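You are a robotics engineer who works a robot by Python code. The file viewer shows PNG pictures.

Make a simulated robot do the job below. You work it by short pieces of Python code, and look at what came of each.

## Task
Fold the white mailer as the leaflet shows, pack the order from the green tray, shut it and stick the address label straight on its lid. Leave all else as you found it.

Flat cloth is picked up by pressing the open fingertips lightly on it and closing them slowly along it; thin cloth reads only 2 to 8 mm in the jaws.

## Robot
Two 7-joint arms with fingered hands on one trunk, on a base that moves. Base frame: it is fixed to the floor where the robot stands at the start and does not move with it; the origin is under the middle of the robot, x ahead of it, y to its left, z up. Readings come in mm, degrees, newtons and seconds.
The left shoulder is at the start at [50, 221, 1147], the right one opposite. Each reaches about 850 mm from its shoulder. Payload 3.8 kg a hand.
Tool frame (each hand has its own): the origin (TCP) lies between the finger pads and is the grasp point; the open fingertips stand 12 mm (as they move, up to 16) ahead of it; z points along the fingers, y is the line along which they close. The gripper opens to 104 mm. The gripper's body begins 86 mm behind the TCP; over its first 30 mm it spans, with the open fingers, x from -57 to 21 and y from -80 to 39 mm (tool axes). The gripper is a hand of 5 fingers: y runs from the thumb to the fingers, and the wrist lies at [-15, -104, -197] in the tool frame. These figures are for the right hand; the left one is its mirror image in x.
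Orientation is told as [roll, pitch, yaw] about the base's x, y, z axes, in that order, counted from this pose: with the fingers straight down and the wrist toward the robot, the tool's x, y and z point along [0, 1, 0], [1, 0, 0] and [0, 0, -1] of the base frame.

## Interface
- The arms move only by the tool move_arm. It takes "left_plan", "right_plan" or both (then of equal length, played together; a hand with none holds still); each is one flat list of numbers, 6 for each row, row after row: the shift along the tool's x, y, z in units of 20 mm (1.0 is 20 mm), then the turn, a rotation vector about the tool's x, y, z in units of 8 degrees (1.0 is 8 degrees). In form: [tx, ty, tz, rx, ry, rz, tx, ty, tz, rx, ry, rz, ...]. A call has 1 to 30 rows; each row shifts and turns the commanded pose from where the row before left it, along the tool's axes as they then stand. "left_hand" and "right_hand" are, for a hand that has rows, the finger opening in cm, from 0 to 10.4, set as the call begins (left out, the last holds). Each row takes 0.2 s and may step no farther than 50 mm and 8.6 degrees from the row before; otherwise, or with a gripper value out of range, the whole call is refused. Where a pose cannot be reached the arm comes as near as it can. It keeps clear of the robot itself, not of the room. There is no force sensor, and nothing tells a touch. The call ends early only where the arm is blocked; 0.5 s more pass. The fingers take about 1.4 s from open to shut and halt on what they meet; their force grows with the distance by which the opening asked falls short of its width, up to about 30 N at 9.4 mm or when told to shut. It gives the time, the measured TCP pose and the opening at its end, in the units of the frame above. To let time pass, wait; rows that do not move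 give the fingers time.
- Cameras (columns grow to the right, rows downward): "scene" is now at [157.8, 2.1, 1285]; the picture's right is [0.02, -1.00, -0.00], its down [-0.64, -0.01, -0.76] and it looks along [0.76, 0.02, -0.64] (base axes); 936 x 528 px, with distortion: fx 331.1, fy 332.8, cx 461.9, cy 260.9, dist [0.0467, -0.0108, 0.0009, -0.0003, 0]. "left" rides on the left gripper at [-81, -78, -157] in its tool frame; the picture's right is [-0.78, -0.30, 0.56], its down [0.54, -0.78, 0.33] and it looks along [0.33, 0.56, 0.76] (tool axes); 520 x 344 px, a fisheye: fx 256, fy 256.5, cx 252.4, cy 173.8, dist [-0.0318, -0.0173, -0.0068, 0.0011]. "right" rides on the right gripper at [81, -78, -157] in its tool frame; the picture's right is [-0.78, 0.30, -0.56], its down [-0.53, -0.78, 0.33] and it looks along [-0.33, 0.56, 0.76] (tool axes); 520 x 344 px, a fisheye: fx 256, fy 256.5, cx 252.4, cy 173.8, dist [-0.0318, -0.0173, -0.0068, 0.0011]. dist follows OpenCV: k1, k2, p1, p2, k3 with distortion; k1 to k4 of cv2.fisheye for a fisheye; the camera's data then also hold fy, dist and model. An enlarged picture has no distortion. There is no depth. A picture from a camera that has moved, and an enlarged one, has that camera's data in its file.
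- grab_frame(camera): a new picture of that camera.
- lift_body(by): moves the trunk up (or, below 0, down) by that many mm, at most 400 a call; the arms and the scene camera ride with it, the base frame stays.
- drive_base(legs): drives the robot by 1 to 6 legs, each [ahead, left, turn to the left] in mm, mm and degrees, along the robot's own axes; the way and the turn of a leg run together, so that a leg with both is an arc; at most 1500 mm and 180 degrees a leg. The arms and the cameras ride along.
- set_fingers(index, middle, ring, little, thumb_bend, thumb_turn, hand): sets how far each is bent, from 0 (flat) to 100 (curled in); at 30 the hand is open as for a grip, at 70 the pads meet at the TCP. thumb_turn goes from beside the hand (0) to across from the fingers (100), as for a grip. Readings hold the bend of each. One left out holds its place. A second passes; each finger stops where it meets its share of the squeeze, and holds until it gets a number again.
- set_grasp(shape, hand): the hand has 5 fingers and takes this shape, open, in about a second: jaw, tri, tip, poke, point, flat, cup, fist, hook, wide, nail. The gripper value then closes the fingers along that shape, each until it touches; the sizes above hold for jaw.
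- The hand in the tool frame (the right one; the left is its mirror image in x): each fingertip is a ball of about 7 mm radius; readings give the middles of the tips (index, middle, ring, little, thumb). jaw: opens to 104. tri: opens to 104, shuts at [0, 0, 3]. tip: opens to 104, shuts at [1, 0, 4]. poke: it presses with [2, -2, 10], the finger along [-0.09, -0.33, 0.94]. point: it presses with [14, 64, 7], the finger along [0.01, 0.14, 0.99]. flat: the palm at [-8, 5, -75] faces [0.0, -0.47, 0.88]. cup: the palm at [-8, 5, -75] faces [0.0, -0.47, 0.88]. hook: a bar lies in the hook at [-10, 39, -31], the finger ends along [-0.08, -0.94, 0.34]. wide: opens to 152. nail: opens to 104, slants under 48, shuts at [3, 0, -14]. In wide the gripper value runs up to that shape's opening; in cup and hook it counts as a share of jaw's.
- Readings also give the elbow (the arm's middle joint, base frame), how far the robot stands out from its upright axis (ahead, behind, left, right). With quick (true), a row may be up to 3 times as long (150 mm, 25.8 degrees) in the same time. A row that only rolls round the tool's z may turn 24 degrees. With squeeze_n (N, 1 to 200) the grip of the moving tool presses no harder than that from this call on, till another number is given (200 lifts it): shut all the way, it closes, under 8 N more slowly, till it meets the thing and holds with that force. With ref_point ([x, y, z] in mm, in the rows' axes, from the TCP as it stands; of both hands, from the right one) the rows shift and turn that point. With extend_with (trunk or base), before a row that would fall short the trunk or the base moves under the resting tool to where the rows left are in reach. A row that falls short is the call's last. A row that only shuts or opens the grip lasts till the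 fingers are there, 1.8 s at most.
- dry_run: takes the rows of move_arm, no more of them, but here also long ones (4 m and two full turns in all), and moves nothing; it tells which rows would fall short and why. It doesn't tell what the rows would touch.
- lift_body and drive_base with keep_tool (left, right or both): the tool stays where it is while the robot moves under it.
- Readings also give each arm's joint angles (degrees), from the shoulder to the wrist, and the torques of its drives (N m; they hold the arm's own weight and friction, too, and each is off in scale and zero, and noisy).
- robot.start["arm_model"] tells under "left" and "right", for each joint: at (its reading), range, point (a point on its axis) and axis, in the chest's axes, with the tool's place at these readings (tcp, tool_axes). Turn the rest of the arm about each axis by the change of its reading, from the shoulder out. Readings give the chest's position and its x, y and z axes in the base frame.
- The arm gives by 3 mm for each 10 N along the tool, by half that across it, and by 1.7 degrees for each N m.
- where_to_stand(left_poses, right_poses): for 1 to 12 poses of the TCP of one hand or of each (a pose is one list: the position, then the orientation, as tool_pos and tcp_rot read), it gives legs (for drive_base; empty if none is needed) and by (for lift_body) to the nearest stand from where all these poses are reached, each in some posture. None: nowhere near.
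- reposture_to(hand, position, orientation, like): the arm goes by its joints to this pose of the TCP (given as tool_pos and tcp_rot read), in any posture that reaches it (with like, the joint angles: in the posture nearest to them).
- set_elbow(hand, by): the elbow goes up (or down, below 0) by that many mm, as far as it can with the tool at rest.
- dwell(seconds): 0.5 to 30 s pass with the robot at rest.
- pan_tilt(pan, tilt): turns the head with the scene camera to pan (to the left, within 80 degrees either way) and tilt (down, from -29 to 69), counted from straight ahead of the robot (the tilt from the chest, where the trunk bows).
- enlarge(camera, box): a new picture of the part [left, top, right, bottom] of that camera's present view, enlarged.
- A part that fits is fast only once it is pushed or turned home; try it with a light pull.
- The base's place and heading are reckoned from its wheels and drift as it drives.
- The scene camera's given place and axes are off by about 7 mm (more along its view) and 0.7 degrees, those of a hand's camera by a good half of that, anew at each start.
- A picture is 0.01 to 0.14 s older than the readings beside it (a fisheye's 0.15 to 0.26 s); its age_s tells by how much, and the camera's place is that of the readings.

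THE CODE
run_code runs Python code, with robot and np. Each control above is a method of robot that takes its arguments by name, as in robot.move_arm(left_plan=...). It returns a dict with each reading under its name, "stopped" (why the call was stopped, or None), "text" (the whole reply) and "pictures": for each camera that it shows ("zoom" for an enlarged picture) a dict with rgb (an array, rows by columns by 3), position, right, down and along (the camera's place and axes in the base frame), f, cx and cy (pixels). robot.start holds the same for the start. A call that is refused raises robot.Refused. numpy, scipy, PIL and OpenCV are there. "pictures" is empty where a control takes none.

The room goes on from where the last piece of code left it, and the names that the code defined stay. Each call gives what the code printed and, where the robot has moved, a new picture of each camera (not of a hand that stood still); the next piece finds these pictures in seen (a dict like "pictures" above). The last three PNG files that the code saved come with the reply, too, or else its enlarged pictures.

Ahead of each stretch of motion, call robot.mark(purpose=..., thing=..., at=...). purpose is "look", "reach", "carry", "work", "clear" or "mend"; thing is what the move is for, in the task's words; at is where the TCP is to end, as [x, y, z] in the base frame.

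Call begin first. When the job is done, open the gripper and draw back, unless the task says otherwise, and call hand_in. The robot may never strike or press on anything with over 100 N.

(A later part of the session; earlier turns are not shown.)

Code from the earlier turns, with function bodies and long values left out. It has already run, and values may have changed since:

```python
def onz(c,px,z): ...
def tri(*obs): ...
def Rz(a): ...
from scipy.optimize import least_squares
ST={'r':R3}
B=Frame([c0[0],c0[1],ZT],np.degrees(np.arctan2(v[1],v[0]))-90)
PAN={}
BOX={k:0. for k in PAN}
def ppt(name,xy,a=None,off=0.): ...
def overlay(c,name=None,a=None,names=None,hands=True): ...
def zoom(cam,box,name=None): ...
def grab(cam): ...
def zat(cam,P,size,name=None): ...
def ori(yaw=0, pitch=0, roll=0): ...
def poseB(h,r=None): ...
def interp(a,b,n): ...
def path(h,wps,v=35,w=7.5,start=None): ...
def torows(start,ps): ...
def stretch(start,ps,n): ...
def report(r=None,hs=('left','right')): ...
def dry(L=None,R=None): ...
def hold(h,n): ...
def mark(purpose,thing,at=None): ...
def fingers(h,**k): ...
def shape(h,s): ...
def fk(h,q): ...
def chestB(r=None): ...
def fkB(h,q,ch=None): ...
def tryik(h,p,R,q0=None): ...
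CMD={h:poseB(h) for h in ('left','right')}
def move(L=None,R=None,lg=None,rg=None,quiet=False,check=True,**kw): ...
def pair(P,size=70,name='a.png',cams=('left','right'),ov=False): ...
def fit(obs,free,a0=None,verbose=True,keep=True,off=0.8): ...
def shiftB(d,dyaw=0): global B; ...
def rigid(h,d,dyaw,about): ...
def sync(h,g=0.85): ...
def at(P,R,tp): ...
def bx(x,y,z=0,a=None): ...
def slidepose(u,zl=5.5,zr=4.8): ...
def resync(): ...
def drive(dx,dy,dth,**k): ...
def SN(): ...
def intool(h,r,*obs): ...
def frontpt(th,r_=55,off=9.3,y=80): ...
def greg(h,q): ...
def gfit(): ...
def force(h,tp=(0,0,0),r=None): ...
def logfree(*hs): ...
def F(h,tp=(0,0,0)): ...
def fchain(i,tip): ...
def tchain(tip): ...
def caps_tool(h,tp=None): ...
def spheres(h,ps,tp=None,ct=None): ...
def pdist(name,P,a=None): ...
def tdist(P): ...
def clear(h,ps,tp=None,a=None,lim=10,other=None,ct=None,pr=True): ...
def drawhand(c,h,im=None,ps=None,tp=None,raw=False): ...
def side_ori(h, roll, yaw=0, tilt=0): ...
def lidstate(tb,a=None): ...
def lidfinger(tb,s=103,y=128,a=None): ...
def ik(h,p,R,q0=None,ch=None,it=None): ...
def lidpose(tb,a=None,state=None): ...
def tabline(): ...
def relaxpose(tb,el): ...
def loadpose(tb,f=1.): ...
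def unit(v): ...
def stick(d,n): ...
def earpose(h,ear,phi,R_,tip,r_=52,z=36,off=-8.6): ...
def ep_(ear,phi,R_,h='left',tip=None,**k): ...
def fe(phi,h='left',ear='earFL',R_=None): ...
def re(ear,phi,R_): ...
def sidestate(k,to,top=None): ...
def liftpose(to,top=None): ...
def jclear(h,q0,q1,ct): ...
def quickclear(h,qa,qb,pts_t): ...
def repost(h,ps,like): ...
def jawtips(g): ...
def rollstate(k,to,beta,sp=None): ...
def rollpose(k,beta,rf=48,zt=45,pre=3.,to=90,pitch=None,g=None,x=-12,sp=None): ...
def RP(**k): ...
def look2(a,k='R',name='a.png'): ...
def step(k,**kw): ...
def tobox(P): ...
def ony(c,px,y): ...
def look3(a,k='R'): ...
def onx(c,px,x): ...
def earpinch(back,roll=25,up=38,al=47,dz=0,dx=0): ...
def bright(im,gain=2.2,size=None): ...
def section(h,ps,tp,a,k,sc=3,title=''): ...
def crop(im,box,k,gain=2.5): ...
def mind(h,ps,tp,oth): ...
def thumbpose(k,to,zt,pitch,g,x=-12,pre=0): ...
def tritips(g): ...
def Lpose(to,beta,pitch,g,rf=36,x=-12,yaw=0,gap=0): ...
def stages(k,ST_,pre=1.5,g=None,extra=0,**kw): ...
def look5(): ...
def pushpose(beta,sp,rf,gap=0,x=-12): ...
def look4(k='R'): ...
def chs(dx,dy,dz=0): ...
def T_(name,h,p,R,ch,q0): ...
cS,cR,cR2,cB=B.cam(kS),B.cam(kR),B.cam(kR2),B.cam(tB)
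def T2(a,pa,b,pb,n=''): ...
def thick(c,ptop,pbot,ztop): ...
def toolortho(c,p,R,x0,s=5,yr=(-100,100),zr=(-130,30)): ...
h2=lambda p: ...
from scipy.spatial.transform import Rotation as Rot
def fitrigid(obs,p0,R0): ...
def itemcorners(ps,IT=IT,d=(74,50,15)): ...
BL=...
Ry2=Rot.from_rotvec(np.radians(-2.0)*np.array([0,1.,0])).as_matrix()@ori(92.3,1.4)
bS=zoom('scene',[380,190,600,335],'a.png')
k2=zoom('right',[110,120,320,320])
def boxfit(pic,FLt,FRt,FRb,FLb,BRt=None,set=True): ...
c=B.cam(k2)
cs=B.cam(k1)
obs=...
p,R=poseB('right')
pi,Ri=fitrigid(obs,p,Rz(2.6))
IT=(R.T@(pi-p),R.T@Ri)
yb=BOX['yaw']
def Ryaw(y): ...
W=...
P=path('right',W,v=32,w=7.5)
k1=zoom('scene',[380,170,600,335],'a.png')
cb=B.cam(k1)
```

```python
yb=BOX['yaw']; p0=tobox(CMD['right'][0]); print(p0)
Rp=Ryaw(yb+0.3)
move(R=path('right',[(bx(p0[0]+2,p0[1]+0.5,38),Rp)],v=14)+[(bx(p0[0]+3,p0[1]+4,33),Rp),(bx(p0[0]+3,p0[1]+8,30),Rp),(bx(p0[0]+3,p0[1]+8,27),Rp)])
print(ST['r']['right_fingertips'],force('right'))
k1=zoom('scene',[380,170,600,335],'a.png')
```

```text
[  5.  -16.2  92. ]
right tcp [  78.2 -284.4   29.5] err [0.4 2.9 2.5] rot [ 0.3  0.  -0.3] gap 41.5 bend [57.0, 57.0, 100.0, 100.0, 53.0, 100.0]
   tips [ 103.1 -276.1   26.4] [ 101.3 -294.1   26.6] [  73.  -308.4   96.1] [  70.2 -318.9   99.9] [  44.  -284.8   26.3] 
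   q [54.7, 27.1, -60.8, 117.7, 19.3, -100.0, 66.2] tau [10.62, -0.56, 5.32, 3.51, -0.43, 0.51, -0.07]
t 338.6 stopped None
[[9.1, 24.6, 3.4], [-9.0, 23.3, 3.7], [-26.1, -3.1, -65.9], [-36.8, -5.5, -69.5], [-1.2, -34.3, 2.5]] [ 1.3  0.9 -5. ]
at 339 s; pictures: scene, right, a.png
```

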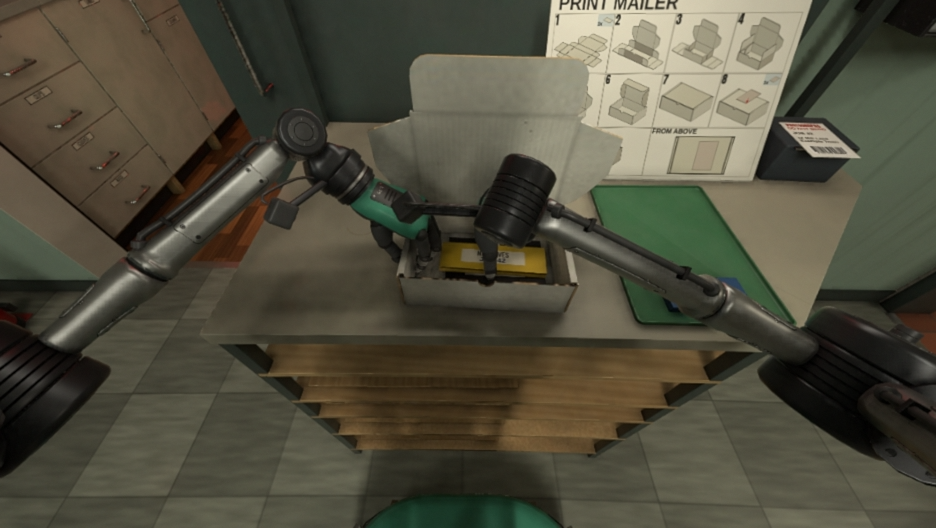

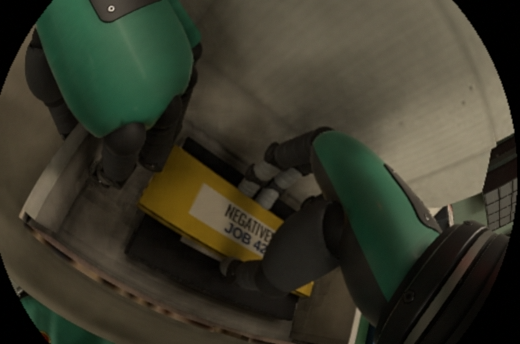

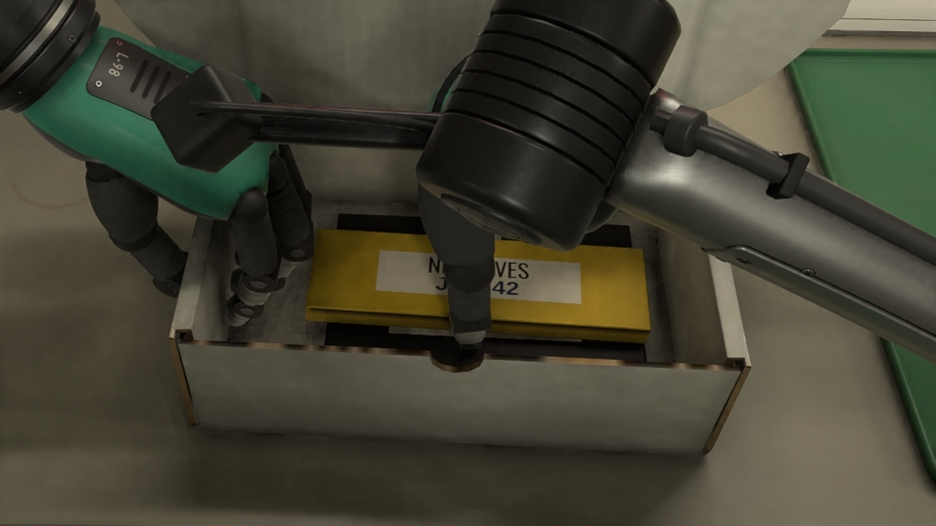

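```python
print([onz(cB,q,7).round(1) for q in [(450,468),(600,469),(750,470)]])
BC=BL.mean(0); print(BC)
Ru=ori(0.8,1.0)
p=CMD['right'][0]
mark('clear','NEGATIVES sleeve',p+np.array([0,0,70]))
move(R=[(p+np.array([0,0,2.]),Rp),(p+np.array([0,0,3.5]),Rp),(p+np.array([0,0,6]),Rp)],rg=6.8,quiet=True)
print(ST['r']['right_fingertips'])
mark('reach','8 SLIDES box',np.array([BC[0]+8,BC[1],14]))
W=[(p+np.array([-3,0,40]),Rp),(p+np.array([-8,-8,72]),Rp),(np.array([48.,-410,108]),Ru),(np.array([38.,-560,80]),Ru),(np.array([BC[0]+3,BC[1],32]),Ru)]
P=path('right',W,v=40,w=7.5)
for ps in P: print(ps[0].round(),end=' '); clear('right',ps,tritips(68),lim=15)
print(dry(R=P))
```

```text
[array([ -15.3, -522.1,    7. ]), array([ -13.3, -592.7,    7. ]), array([ -11.3, -663.1,    7. ])]
[  31.5 -594.5   14.1]
[[9.6, 37.6, 3.8], [-8.9, 38.1, 3.9], [-25.5, -4.5, -62.2], [-36.8, -7.9, -66.4], [-0.3, -45.3, 2.9]]
[  75. -287.   67.]    right lid/middle1 8, lid/middle2 9, lid/middle3 13, back/middle2 14
[  70. -295.   99.]    right lid/middle1 12, lid/middle2 13
[  63. -334.  102.]    right 
[  55. -372.  105.]    right 
[  48. -410.  108.]    right 
[  46. -448.  101.]    right 
[  43. -485.   94.]    right 
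[  40. -522.   87.]    right 
[  38. -560.   80.]    right 
[  36. -577.   56.]    right 
[  35. -595.   32.]    right 
every row is in reach
right fingertips at the last pose, as now bent (base frame): [[438.0, 420.0, 881.0], [433.0, 403.0, 881.0], [385.0, 405.0, 946.0], [378.0, 395.0, 951.0], [358.0, 443.0, 881.0]]
at 340 s; pictures: scene, right
```

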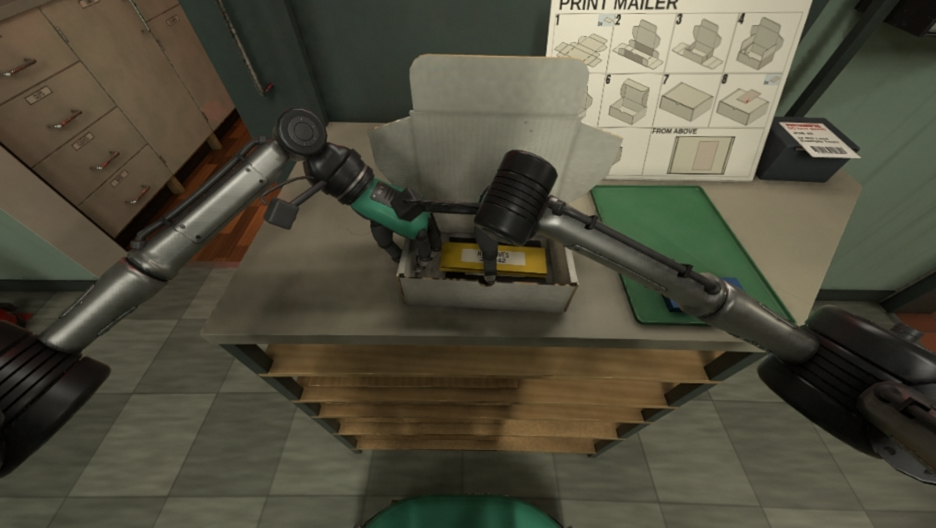

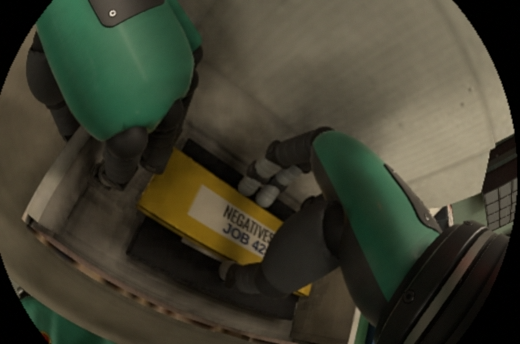

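```python
W=[(p+np.array([-3,0,40]),Rp),(p+np.array([-8,-8,72]),Rp),(np.array([48.,-410,108]),Ru),(np.array([38.,-565,75]),Ru),(np.array([36.5,-594.5,36]),Ru),(np.array([36.5,-594.5,22]),Ru)]
move(R=path('right',W,v=40,w=7.5))
print(ST['r']['right_fingertips'],force('right'))
```

```text
right tcp [  36.3 -593.5   20.8] err [-0.2  1.  -1.2] rot [-0.1  0.2 -0.1] gap 67.6 bend [44.0, 44.0, 95.0, 96.0, 44.0, 99.0]
   tips [  77.5 -583.8   17.6] [  77.3 -601.9   17.8] [  28.3 -618.7   75.3] [  27.9 -629.1   82.3] [  -6.9 -594.4   17. ] 
   q [21.9, 104.1, -35.0, 131.9, 50.7, -39.7, 60.2] tau [6.96, 7.95, 7.78, 0.9, -0.59, 0.46, 0.0]
t 342.5 stopped None
[[9.2, 41.3, 3.8], [-8.9, 40.9, 3.6], [-25.2, -7.5, -54.6], [-35.6, -7.9, -61.6], [-0.4, -43.2, 3.2]] [ 0.  -0.3  0.7]
at 343 s; pictures: scene, right
```

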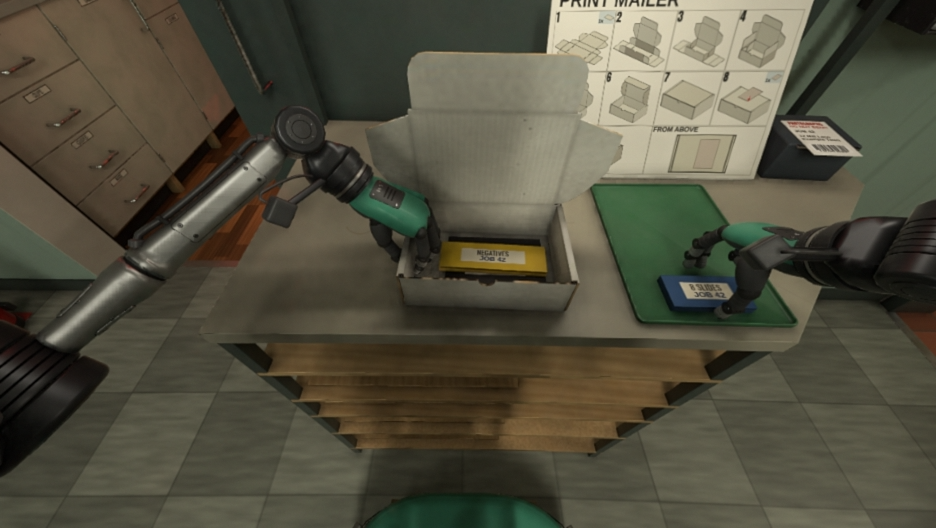

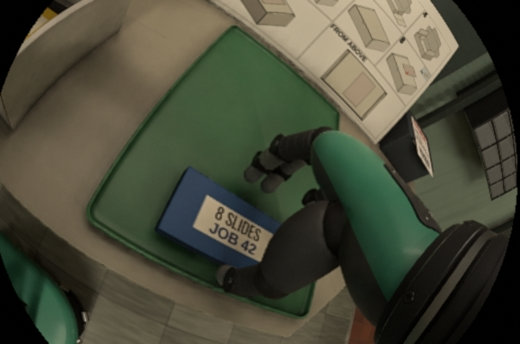

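```python
labR=zat('right',np.array([320,-880,75.]),60); labS=zoom('scene',[760,105,880,185])
move(R=[(np.array([x,-594.5,z]),Ru) for x,z in [(40,21),(43.5,18.5),(47,16),(50,14.8)]],quiet=True)
print(poseB('right')[0],force('right'))
move(R=[(np.array([48.,-594.5,14.3]),Ru)]*4,rg=0,squeeze_n=12)
print(ST['r']['right_fingertips'],force('right'))
g=ST['r']['right_finger_gap']
if 45<g<56:
    mark('carry','8 SLIDES box',bx(5,-12,40))
    move(R=path('right',[(np.array([48.,-594,23.0]),Ru),(np.array([48.,-586,50.0]),Ru)],v=10))
    print(ST['r']['right_fingertips'],force('right'))
```

```text
[  50.4 -592.9   15. ] [ 1.3 -0.4 -2.1]
right tcp [  47.5 -593.2   15.4] err [-0.5  1.3  1.1] rot [-0.2  0.4  0. ] gap 48.9 bend [51.0, 52.0, 96.0, 97.0, 51.0, 100.0]
   tips [  78.7 -583.7   11.9] [  79.  -601.3   12. ] [  40.4 -617.4   72.9] [  38.7 -629.1   79.4] [  13.4 -594.    11.8] 
   q [20.6, 99.5, -33.0, 129.4, 50.6, -42.3, 57.5] tau [6.72, 8.02, 6.96, 0.6, -0.58, 0.67, 0.02]
t 345.1 stopped None
[[9.0, 31.3, 3.8], [-8.6, 31.3, 3.8], [-24.3, -6.9, -57.5], [-36.0, -8.6, -64.0], [-0.3, -34.2, 3.2]] [ 2.9  0.4 -3.7]
right tcp [  48.1 -583.3   51.5] err [0.1 2.7 1.5] rot [-0.4  0.1 -0. ] gap 47.1 bend [52.0, 52.0, 100.0, 100.0, 51.0, 100.0]
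   tips [  77.7 -574.8   47.3] [  79.  -592.3   48.3] [  42.2 -608.5  116. ] [  41.3 -619.7  122.8] [  14.  -584.1   47.8] 
   q [23.2, 102.3, -29.4, 131.8, 57.4, -45.3, 55.5] tau [7.36, 8.19, 7.2, -0.09, -0.45, 0.62, -0.04]
t 346.4 stopped None
[[8.1, 29.7, 4.6], [-9.5, 30.7, 3.8], [-25.6, -5.2, -64.4], [-36.8, -6.2, -71.1], [-0.3, -34.2, 3.2]] [ 0.6  0.1 -1.1]
at 346 s; pictures: scene, right, 1000_zoom.png, 1001_zoom.png
```

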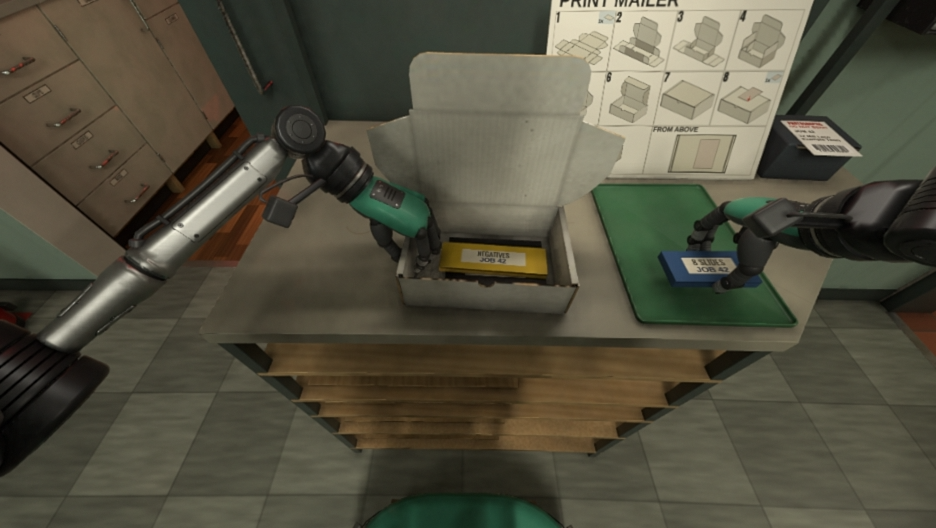

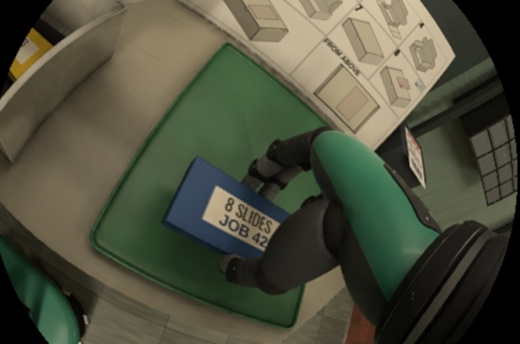

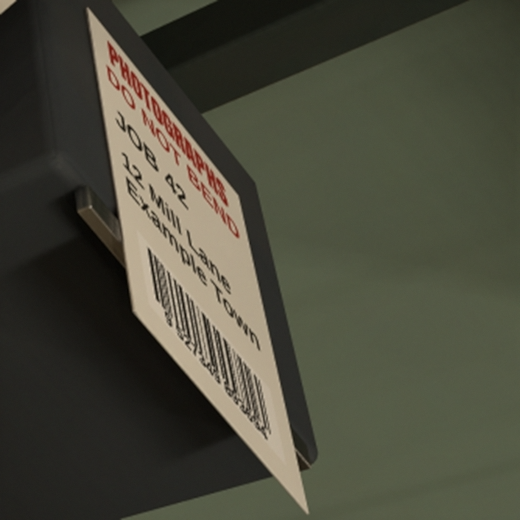

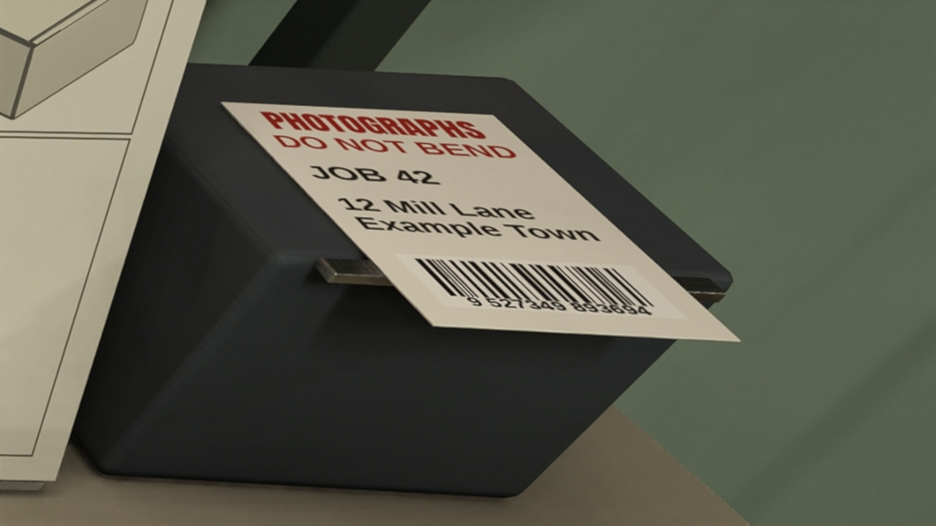

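```python
k1=zoom('scene',[380,170,600,335],'a.png')
print(ST['r']['left_fingertips'], B.frm(np.array(ST['r']['right_elbow'])))
W=[(np.array([50.,-520,100]),Ru),(np.array([56.,-400,108]),Ru),(np.array([74.,-305,100]),ori(-1,1)),(np.array([79.,-293,60]),ori(-1.5,1))]
P=path('right',W,v=35,w=7.5)
print(dry(R=P))
```

```text
[[-5.5, 9.6, 3.9], [10.0, 8.1, 1.6], [27.2, 7.9, -1.6], [40.0, 8.0, -13.5], [-0.7, -9.0, 2.4]] [-321.4 -769.5  350.1]
every row is in reach
right fingertips at the last pose, as now bent (base frame): [[590.0, 681.0, 909.0], [583.0, 665.0, 909.0], [543.0, 666.0, 977.0], [537.0, 655.0, 983.0], [528.0, 700.0, 909.0]]
at 346 s; pictures: scene, a.png
```

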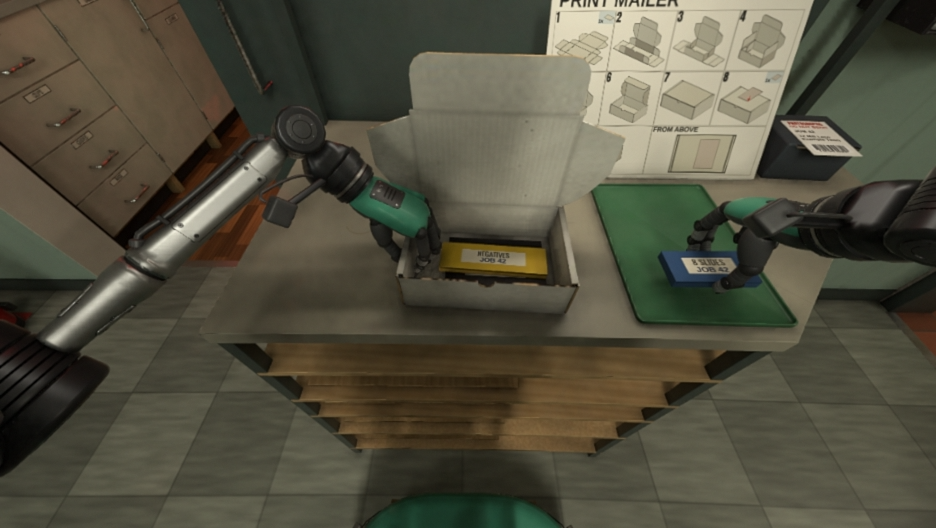

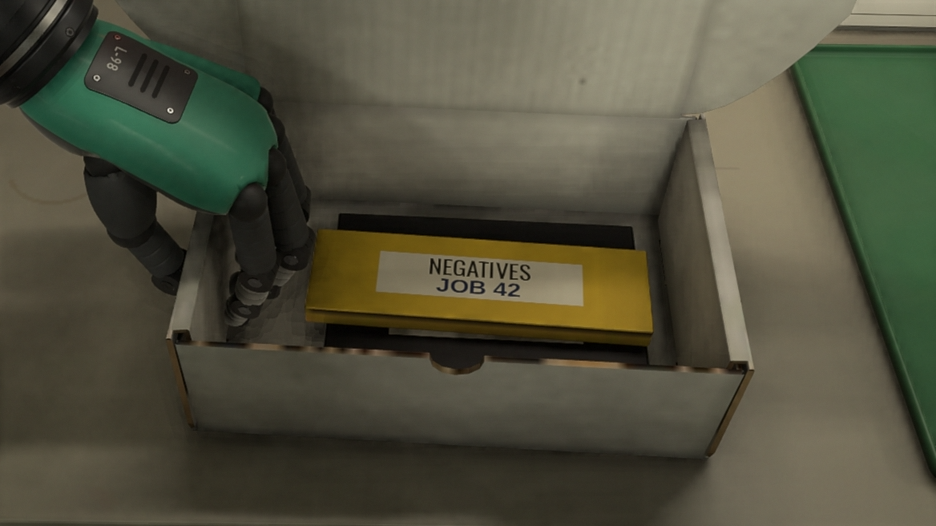

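```python
boxfit(k1,(166,336),(754,370),(709,456),(191,427),(705,118))
cb=B.cam(k1); Yq=np.array([onz(cb,q,27.5) for q in [(317,229),(646,250),(653,333),(305,307)]]); print([tobox(q).round(1) for q in Yq])
Ym=Yq.mean(0); dv=Yq[0]+Yq[3]-Yq[1]-Yq[2]; yy=np.degrees(np.arctan2(dv[1],dv[0]))-90; print(Ym,yy)
Rq=ori(yy,1.0); tg=np.array([Ym[0]+1.5,Ym[1]-1,0])
W=[(np.array([50.,-520,100]),Ru),(np.array([54.,-400,108]),Ru),(tg+np.array([-6,-14,100]),Rq),(tg+np.array([-0.5,0,62]),Rq)]
P=path('right',W,v=35,w=7.5); P+=path('right',[(tg+np.array([0,0,38.5]),Rq)],v=8,start=P[-1])
for ps in P[::2]: print(ps[0].round(),end=' '); clear('right',ps,np.array(ST['r']['right_fingertips']),lim=12)
move(R=P)
print(ST['r']['right_fingertips'],force('right'))
k1=zoom('scene',[380,170,600,335],'a.png')
```

```text
box [  70.6 -280.2   -1.9] res [-0.  -0.9  0.2  0.9 -1.2  0.6  0.2 -0.9  0.8  0.3]
[array([25.8, 68. , 27.5]), array([ 23.3, -92.6,  27.5]), array([-27.3, -91.4,  27.5]), array([-23.4,  68.2,  27.5])]
[  70.3 -291.3   27.5] -3.05053348808174
[  49. -564.   67.]    right 
[  50. -520.  100.]    right 
[  52. -460.  104.]    right 
[  54. -400.  108.]    right 
[  62. -338.  103.]    right 
[  69. -299.   81.]    right 
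[  71. -292.   54.]    right 
[  72. -292.   38.]    right 
right tcp [  73. -290.   42.] err [1.2 2.3 3.5] rot [ 0.1 -0.1  0.1] gap 46.7 bend [52.0, 52.0, 100.0, 100.0, 51.0, 100.0]
   tips [ 103.1 -283.5   38. ] [ 103.4 -300.7   39.3] [  66.1 -315.4  108.4] [  63.5 -326.5  112.9] [  40.1 -289.5   38.5] 
   q [54.0, 27.9, -58.6, 120.2, 20.2, -101.7, 67.4] tau [10.93, -0.72, 5.77, 3.65, -0.54, 0.47, -0.11]
t 349.9 stopped None
[[8.1, 29.7, 4.6], [-9.1, 30.9, 3.3], [-25.6, -4.3, -66.5], [-36.8, -6.2, -71.1], [-1.2, -32.9, 2.9]] [ 0.9  0.4 -3.4]
at 350 s; pictures: scene, right, a.png
```

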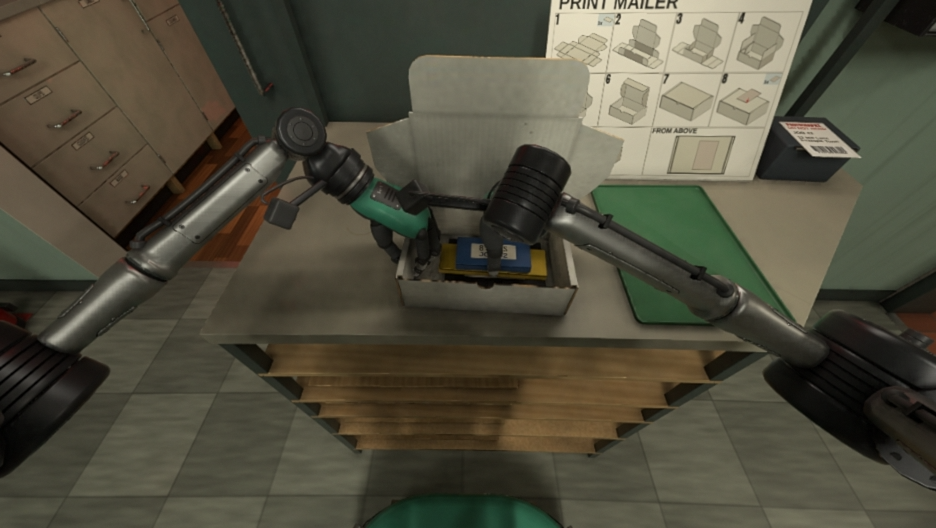

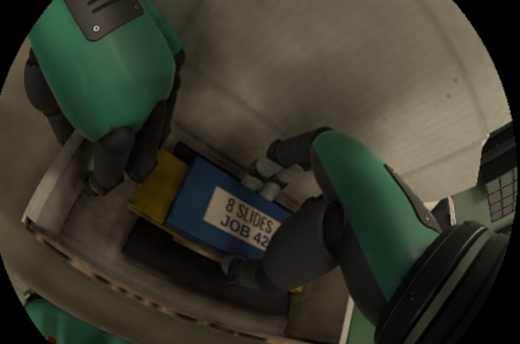

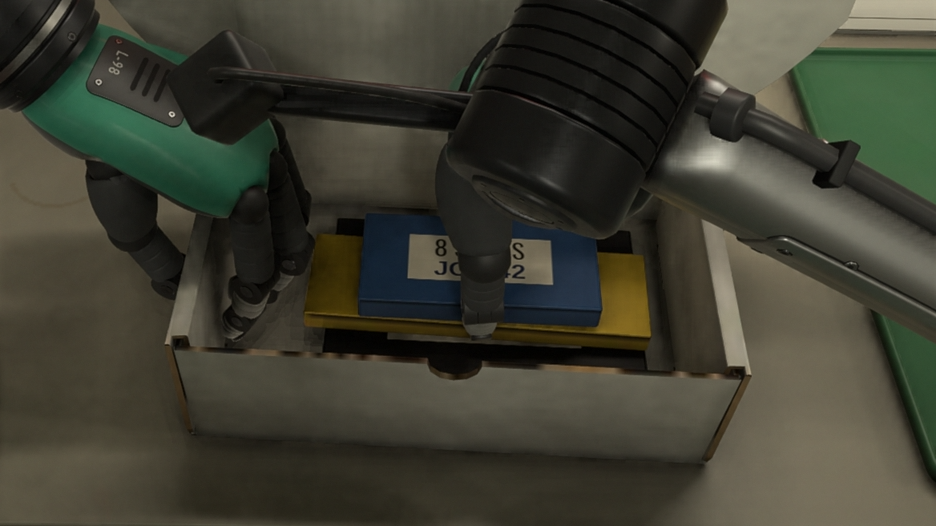

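```python
boxfit(k1,(165,342),(750,376),(707,461),(191,433),None)
lS=zoom('scene',[350,40,650,215],'a.png')
overlay(lS,'b.png',hands=False)
print(PAN['tuck'],PAN['lid'],PAN['flapR'])
```

```text
box [  69.2 -279.2   -1.7] res [-0.3 -0.7  0.8  0.3 -0.8  0.7  0.2 -0.3]
('lid', (286, 0), (0, -1, 0), [(286, -99), (328, -99), (343, -93), (349, -79), (349, 79), (343, 93), (328, 99), (286, 99)]) ('back', (142, 0), (0, -1, 0), [(142, -104), (286, -104), (286, 104), (142, 104)]) ('lid', (0, -104), (-1, 0, 0), [(144, -104), (149, -120), (163, -137), (182, -151), (205, -163), (257, -163), (279, -104)])
at 350 s; pictures: a.png, b.png
```

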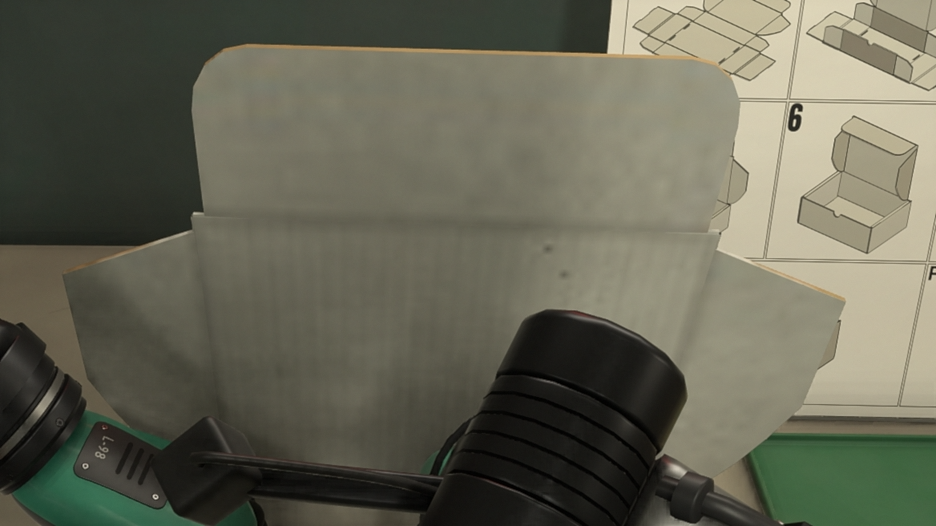

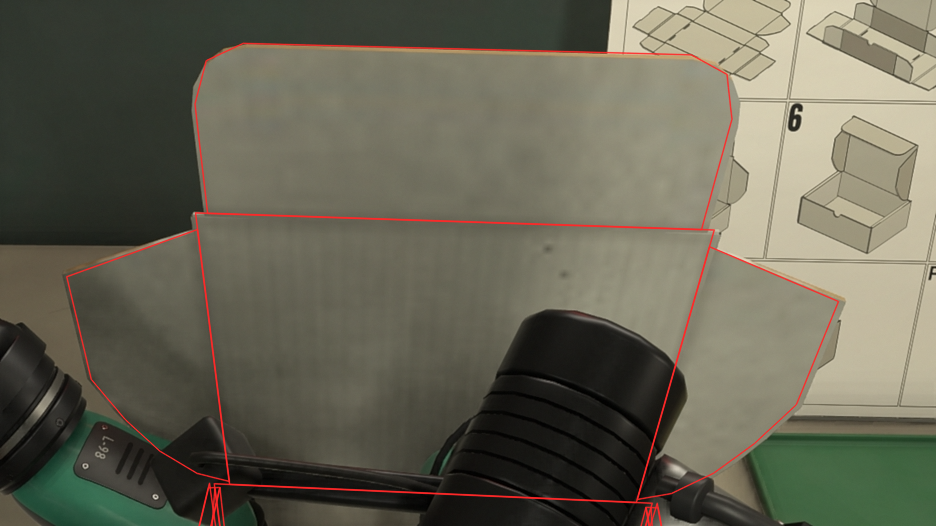

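```python
BOX.update(flapL=0.5)
yb=BOX['yaw']
def tuckpose(th,lean,pitch,r_=49,y=-25,back=0):
    a=dict(BOX); a.update(tuck=th,lid=BOX['lid']+lean)
    P=ppt('tuck',(286+r_,y),a,0.0); R=ori(yb,pitch)
    return (P-R@np.array([0,0,3.5+back]),R),a
TK=[(0,0,20),(10,0.5,27),(22,1,38),(35,2,50),(50,3,61),(65,4,70),(80,4,78),(95,4,84),(108,4,88),(120,4,91)]
q=np.array(ST['r']['right_joint angles'])
p=CMD['right'][0]; Rq=CMD['right'][1]
g0=tuckpose(0,0,20)[0]
APP=[(p+np.array([-2,0,50]),Rq),(bx(-5,-18,170),ori(yb,8)),(bx(8,-25,270),ori(yb,18)),(bx(42,-25,305),ori(yb,20)),tuckpose(0,0,20,back=30)[0],g0]
PA=path('right',APP,v=38,w=7.5)
for ps in PA:
    q,e1,e2,Pj=ik('right',*ps,q); print(tobox(ps[0]).round(),q.round().astype(int),round(e1,1),end=' '); clear('right',ps,tritips(64),lim=15)
for t in TK:
    ps,a=tuckpose(*t); q,e1,e2,Pj=ik('right',*ps,q); print(t,tobox(ps[0]).round(),q.round().astype(int),round(e1,1),'elbow',Pj[3].round(),'wrist',Pj[5].round(),end=' '); clear('right',ps,tritips(2),a=a,lim=6)
print(dry(R=PA+[tuckpose(*t)[0] for t in TK[1:]]))
```

```text
[  2. -14.  64.] [  65   32  -65  121   30 -101   74] 0.0    right lid/middle1 12, lid/middle2 13
[  1. -14.  88.] [ 77  35 -73 122  40 -99  80] 0.0    right lid/middle1 13, lid/middle2 14
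[ -1. -15. 116.] [ 89  37 -80 124  46 -96  85] 0.0    right 
[ -3. -17. 143.] [ 99  38 -85 126  51 -94  89] 0.0    right 
[ -5. -18. 170.] [108  39 -89 127  55 -92  91] 0.0    right 
[ -1. -20. 203.] [116  39 -92 127  58 -90  91] 0.0    right 
[  4. -23. 237.] [122  39 -93 127  61 -89  91] 0.0    right 
[  8. -25. 270.] [128  40 -94 126  62 -89  90] 0.0    right 
[ 25. -25. 288.] [130  39 -94 123  63 -87  88] 0.0    right tuck/middle3 14, tuck/index3 14
[ 42. -25. 305.] [130  38 -94 119  63 -85  85] 0.0    right 
[ 61. -25. 294.] [128  38 -96 116  61 -83  84] 0.0    right 
[ 71. -25. 266.] [125  38 -98 117  57 -82  86] 0.0    right 
(0, 0, 20) [ 71. -25. 266.] [125  38 -97 117  57 -82  86] 0.0 elbow [-115. -632.  408.] wrist [ -26. -316.  415.]    right tuck/index3 -0, tuck/thumb3 -0, tuck/middle3 -0, tuck/index2 4
(10, 0.5, 27) [ 61. -25. 265.] [125  39 -99 123  48 -84  92] 0.0 elbow [-117. -638.  405.] wrist [ -53. -315.  393.]    right tuck/index3 -0, tuck/thumb3 -0, tuck/middle3 -0, tuck/index2 5
(22, 1, 38) [ 49. -25. 261.] [ 124   39 -103  131   33  -89  100] 0.0 elbow [-115. -639.  399.] wrist [ -86. -314.  352.]    right tuck/index3 -0, tuck/thumb3 -0, tuck/middle3 -0, tuck/index2 5
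(35, 2, 50) [ 35. -25. 254.] [ 121   37 -109  137   15  -97  106] 0.0 elbow [-105. -631.  387.] wrist [-114. -313.  301.]    right tuck/index3 -0, tuck/thumb3 -0, tuck/middle3 0, tuck/index2 6
(50, 3, 61) [ 23. -25. 244.] [ 109   36 -110  139   -8 -106  104] 0.0 elbow [ -90. -627.  338.] wrist [-132. -312.  248.]    right tuck/index3 -0, tuck/thumb3 -0, tuck/middle3 0
(65, 4, 70) [ 14. -25. 231.] [  87   39 -102  137  -36 -105   92] 0.0 elbow [ -98. -636.  246.] wrist [-139. -312.  201.]    right tuck/index3 -0, tuck/thumb3 -0, tuck/middle3 0, tuck/thumb2 6
(80, 4, 78) [ 11. -25. 218.] [ 70  40 -95 133 -56 -98  88] 0.0 elbow [-124. -640.  183.] wrist [-135. -312.  157.]    right tuck/thumb3 -0, tuck/index3 -0, tuck/middle3 -0, tuck/thumb2 4
(95, 4, 84) [ 11. -25. 205.] [ 59  40 -90 128 -70 -92  90] 0.0 elbow [-147. -640.  146.] wrist [-127. -313.  122.]    right tuck/thumb3 -1, tuck/index3 -1, tuck/middle3 -0, tuck/thumb2 3
(108, 4, 88) [ 14. -25. 194.] [ 52  39 -86 124 -78 -89  93] 0.0 elbow [-165. -638.  124.] wrist [-118. -313.   97.]    right tuck/thumb3 -3, tuck/index3 -1, tuck/middle3 -1, tuck/thumb2 2
(120, 4, 91) [ 19. -25. 185.] [ 47  38 -82 120 -84 -86  96] 0.0 elbow [-177. -634.  109.] wrist [-108. -313.   77.]    right tuck/thumb3 -5, tuck/index3 -2, tuck/middle3 -2, tuck/thumb2 2
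every row is in reach
right fingertips at the last pose, as now bent (base frame): [[570.0, 678.0, 1068.0], [563.0, 663.0, 1069.0], [493.0, 677.0, 1033.0], [483.0, 668.0, 1030.0], [566.0, 670.0, 1005.0]]
at 350 s; pictures: scene
```

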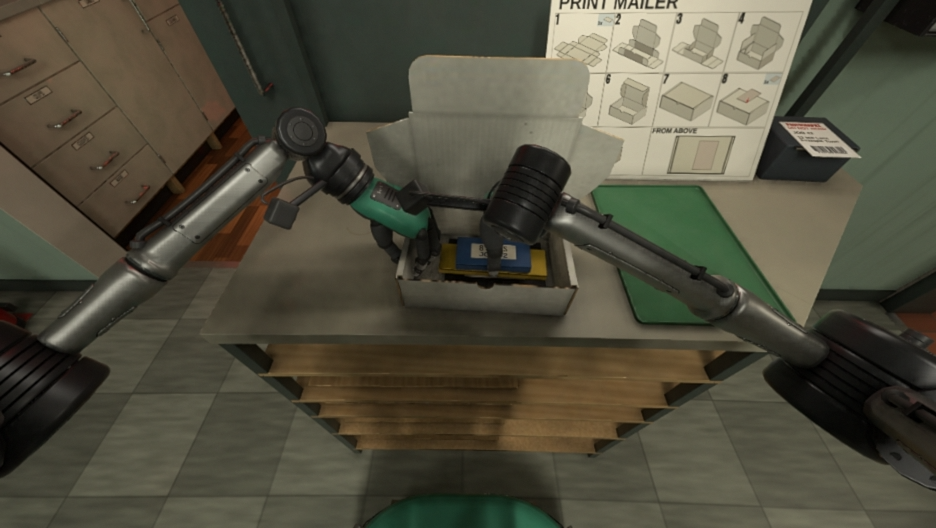

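```python
TK=[(0,0,20),(10,0.5,27),(22,1,36),(35,2,46),(48,2.5,55),(62,3,64),(76,3,73),(90,3,81),(103,2.5,88),(116,2,95)]
YT=3
g0=tuckpose(0,0,20,y=YT)[0]
APP=[(p+np.array([-2,0,50]),Rq),(bx(-5,-8,170),ori(yb,8)),(bx(6,0,268),ori(yb,18)),(bx(40,YT,306),ori(yb,20)),tuckpose(0,0,20,y=YT,back=32)[0],g0]
mark('clear','8 SLIDES box',p+np.array([0,0,50]))
move(R=[(p+np.array([0,0,2.]),Rq),(p+np.array([0,0,3.5]),Rq),(p+np.array([0,0,7]),Rq)],rg=6.6,quiet=True)
print(ST['r']['right_fingertips'])
PA=path('right',APP,v=38,w=7.5)
print(dry(R=PA+[tuckpose(*t,y=YT)[0] for t in TK[1:]]))
mark('reach','front tuck of the lid',g0[0])
move(R=PA)
print(force('right'))
lS=zoom('scene',[350,20,650,195],'a.png')
```

```text
[[9.0, 40.2, 3.8], [-9.5, 40.2, 4.4], [-25.7, -5.8, -61.3], [-36.2, -6.9, -68.0], [-1.0, -41.1, 3.7]]
every row is in reach
right fingertips at the last pose, as now bent (base frame): [[581.0, 705.0, 1082.0], [574.0, 688.0, 1082.0], [511.0, 700.0, 1031.0], [501.0, 691.0, 1029.0], [583.0, 694.0, 1002.0]]
right tcp [ 142.4 -275.3  266.1] err [1.4 2.2 0.3] rot [-0.1  0.2 -0.1] gap 67.3 bend [44.0, 44.0, 95.0, 96.0, 44.0, 99.0]
   tips [ 181.8 -267.5  276.1] [ 181.4 -286.   275.6] [ 116.2 -299.1  316.5] [ 113.1 -310.6  322.2] [ 105.  -275.1  248.7] 
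   q [94.7, 27.9, -67.0, 113.0, 37.7, -100.4, 71.6] tau [14.65, -0.46, 7.56, 0.77, -1.06, 0.48, -0.04]
t 353.9 stopped None
[ 0.1 -0.   0.1]
at 354 s; pictures: scene, right, a.png
```

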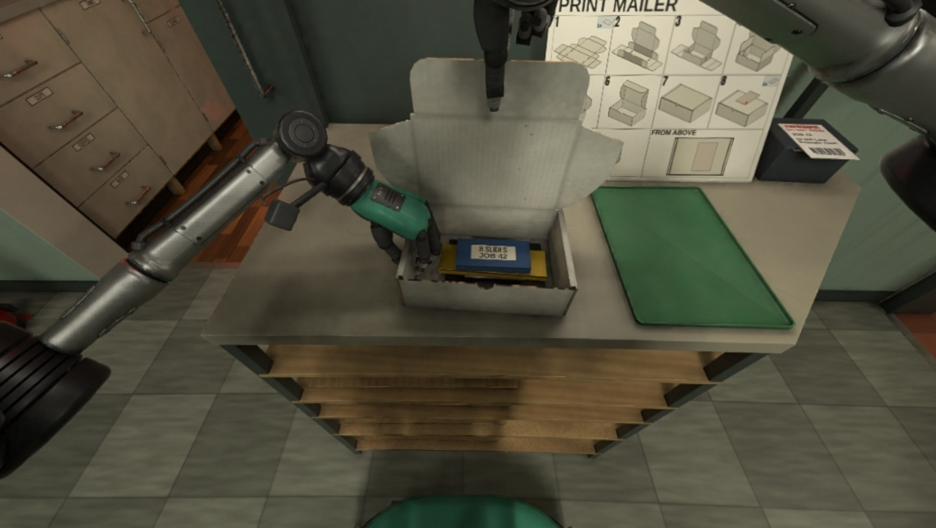

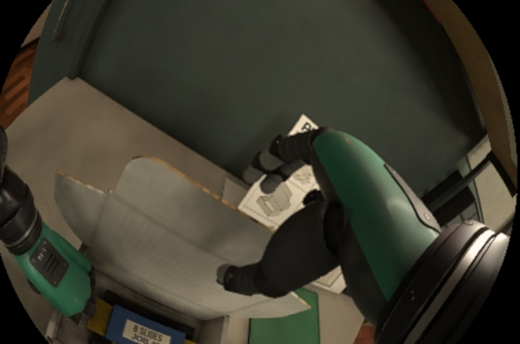

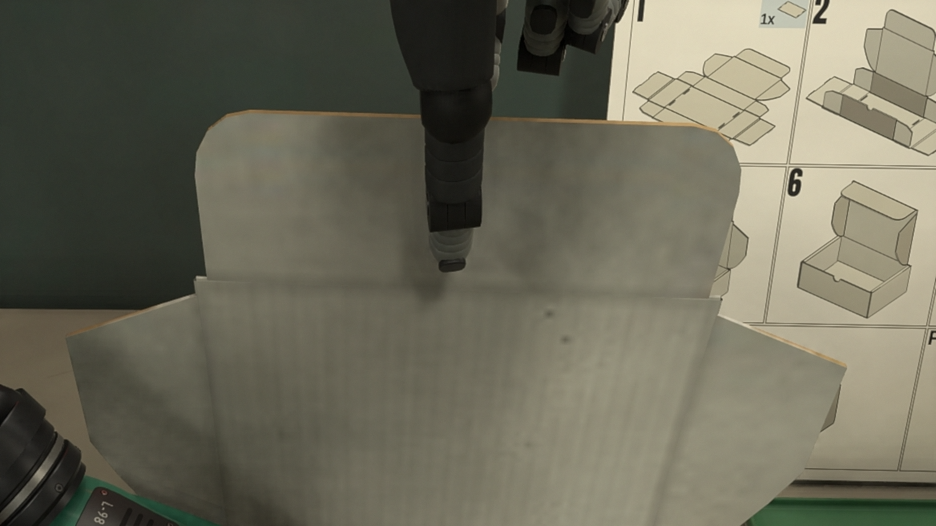

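```python
k2=zoom('right',[40,140,200,290]); bright(k2['rgb'],1.6,(1040,1040)).save('b.png')
k3=zoom('right',[200,200,330,340]); bright(k3['rgb'],1.6,(1040,1040)).save('c.png')
```

```text
at 354 s; pictures: b.png, c.png
```

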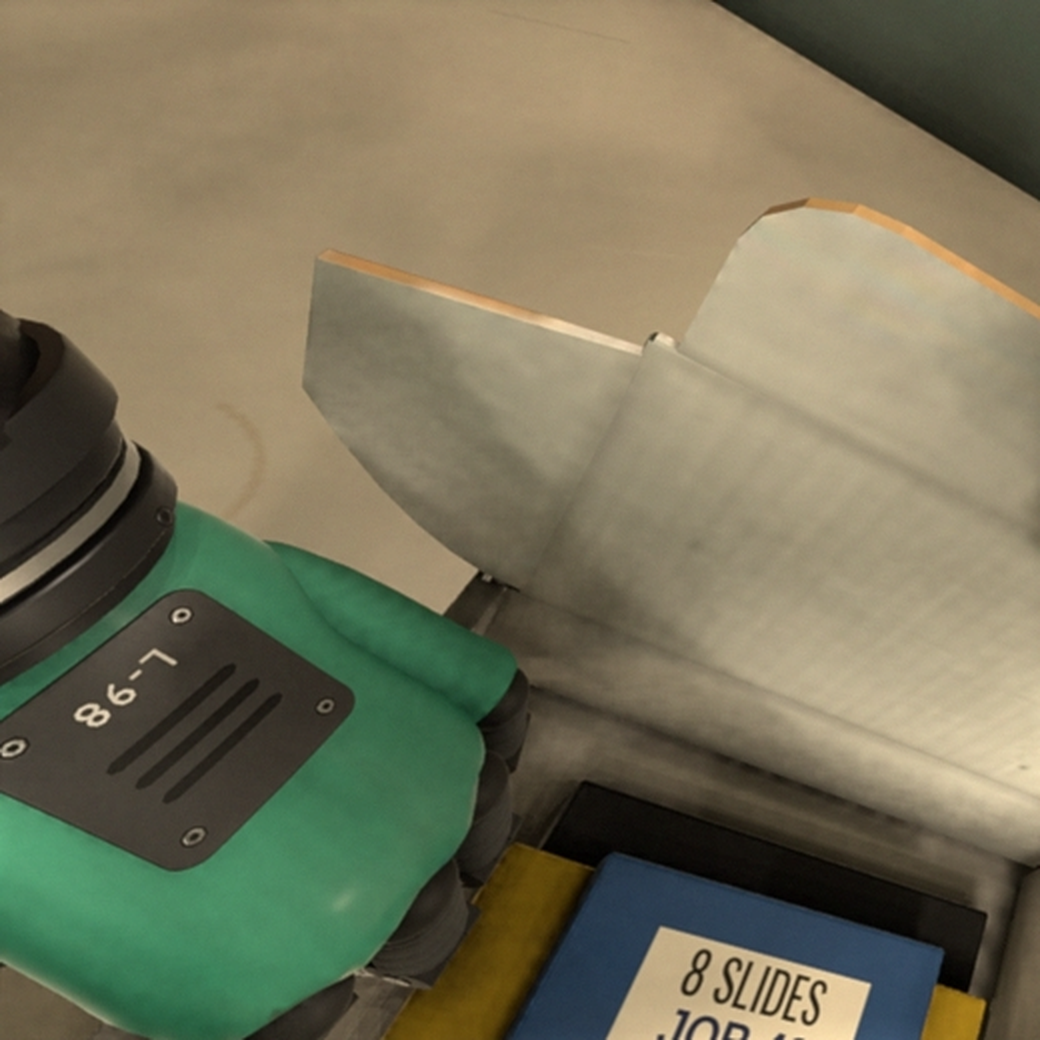

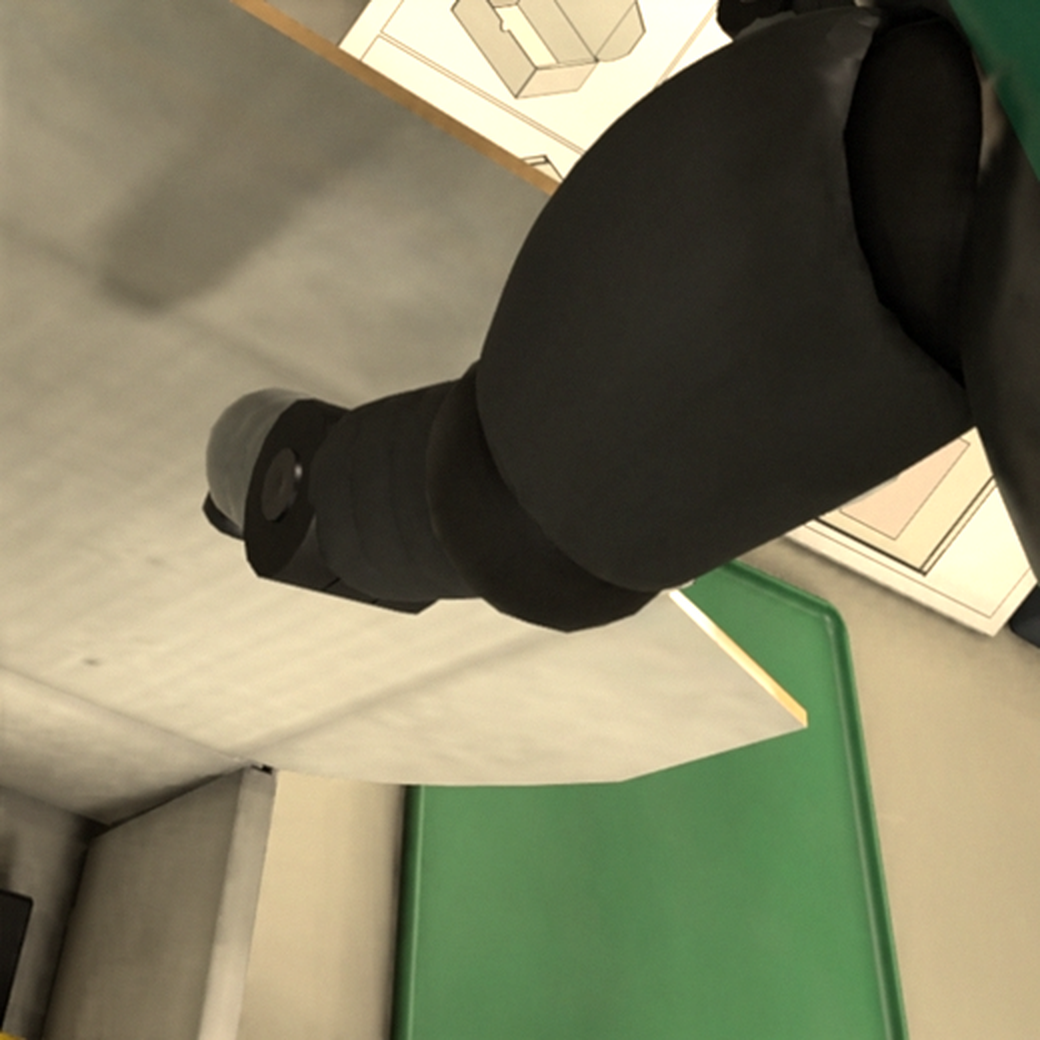

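```python
c=B.cam(k2); c3=B.cam(k3); cs=B.cam(lS)
for n,cc_,pr,ps in [('flapL top',c,(317,259),(66,339)),('flapL low',c,(303,386),(90,441)),('lid TL',c,(647,343),(196,281)),('flapR top',c3,(807,727),(846,370)),('flapR low',c3,(625,780),(802,467)),('tuck L',c,(857,210),(252,112))]:
    P,e=tri((cc_,h2(pr)),(cs,ps)); print(n,tobox(P).round(1),e)
print(tobox(ppt('flapL',(257,163))),tobox(ppt('lid',(286,104))),tobox(ppt('tuck',(349,79))))
move(R=[g0]*3,rg=0,squeeze_n=18)
print(ST['r']['right_fingertips'],force('right'))
```

```text
flapL top [ 70.8 161.8 185.8] [0.9, 0.9]
flapL low [ 73.1 162.7 132.9] [0.8, 0.8]
lid TL [ 67.3 102.6 215.3] [0.2, 0.2]
flapR top [  75.8 -167.5  180.1] [1.7, 1.7]
flapR low [  76.2 -165.6  130.5] [1.9, 1.9]
tuck L [ 67.3  79.6 276.4] [4.8, 4.8]
[ 72.8 163.  184.5] [ 73.  104.  213.5] [ 72.4  79.  276.5]
right tcp [ 140.2 -275.9  266.9] err [-0.9  1.6  1.1] rot [ 0.   0.4 -0.2] gap 0.1 bend [70.0, 72.0, 100.0, 100.0, 67.0, 100.0]
   tips [ 142.3 -266.9  264.3] [ 142.1 -285.9  264.4] [ 113.5 -300.3  326.1] [ 110.  -312.   331.1] [ 129.5 -275.7  260.1] 
   q [94.7, 28.0, -66.8, 113.1, 38.0, -100.8, 71.7] tau [15.69, 0.32, 7.98, -0.06, -1.44, 0.14, -0.15]
t 357.7 stopped None
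[[9.1, 0.8, 3.1], [-9.9, 1.2, 3.1], [-25.3, -4.5, -64.4], [-37.1, -5.8, -70.2], [-0.1, -12.4, 2.8]] [ 0.6 -2.2  1.3]
at 358 s; pictures: scene, right
```

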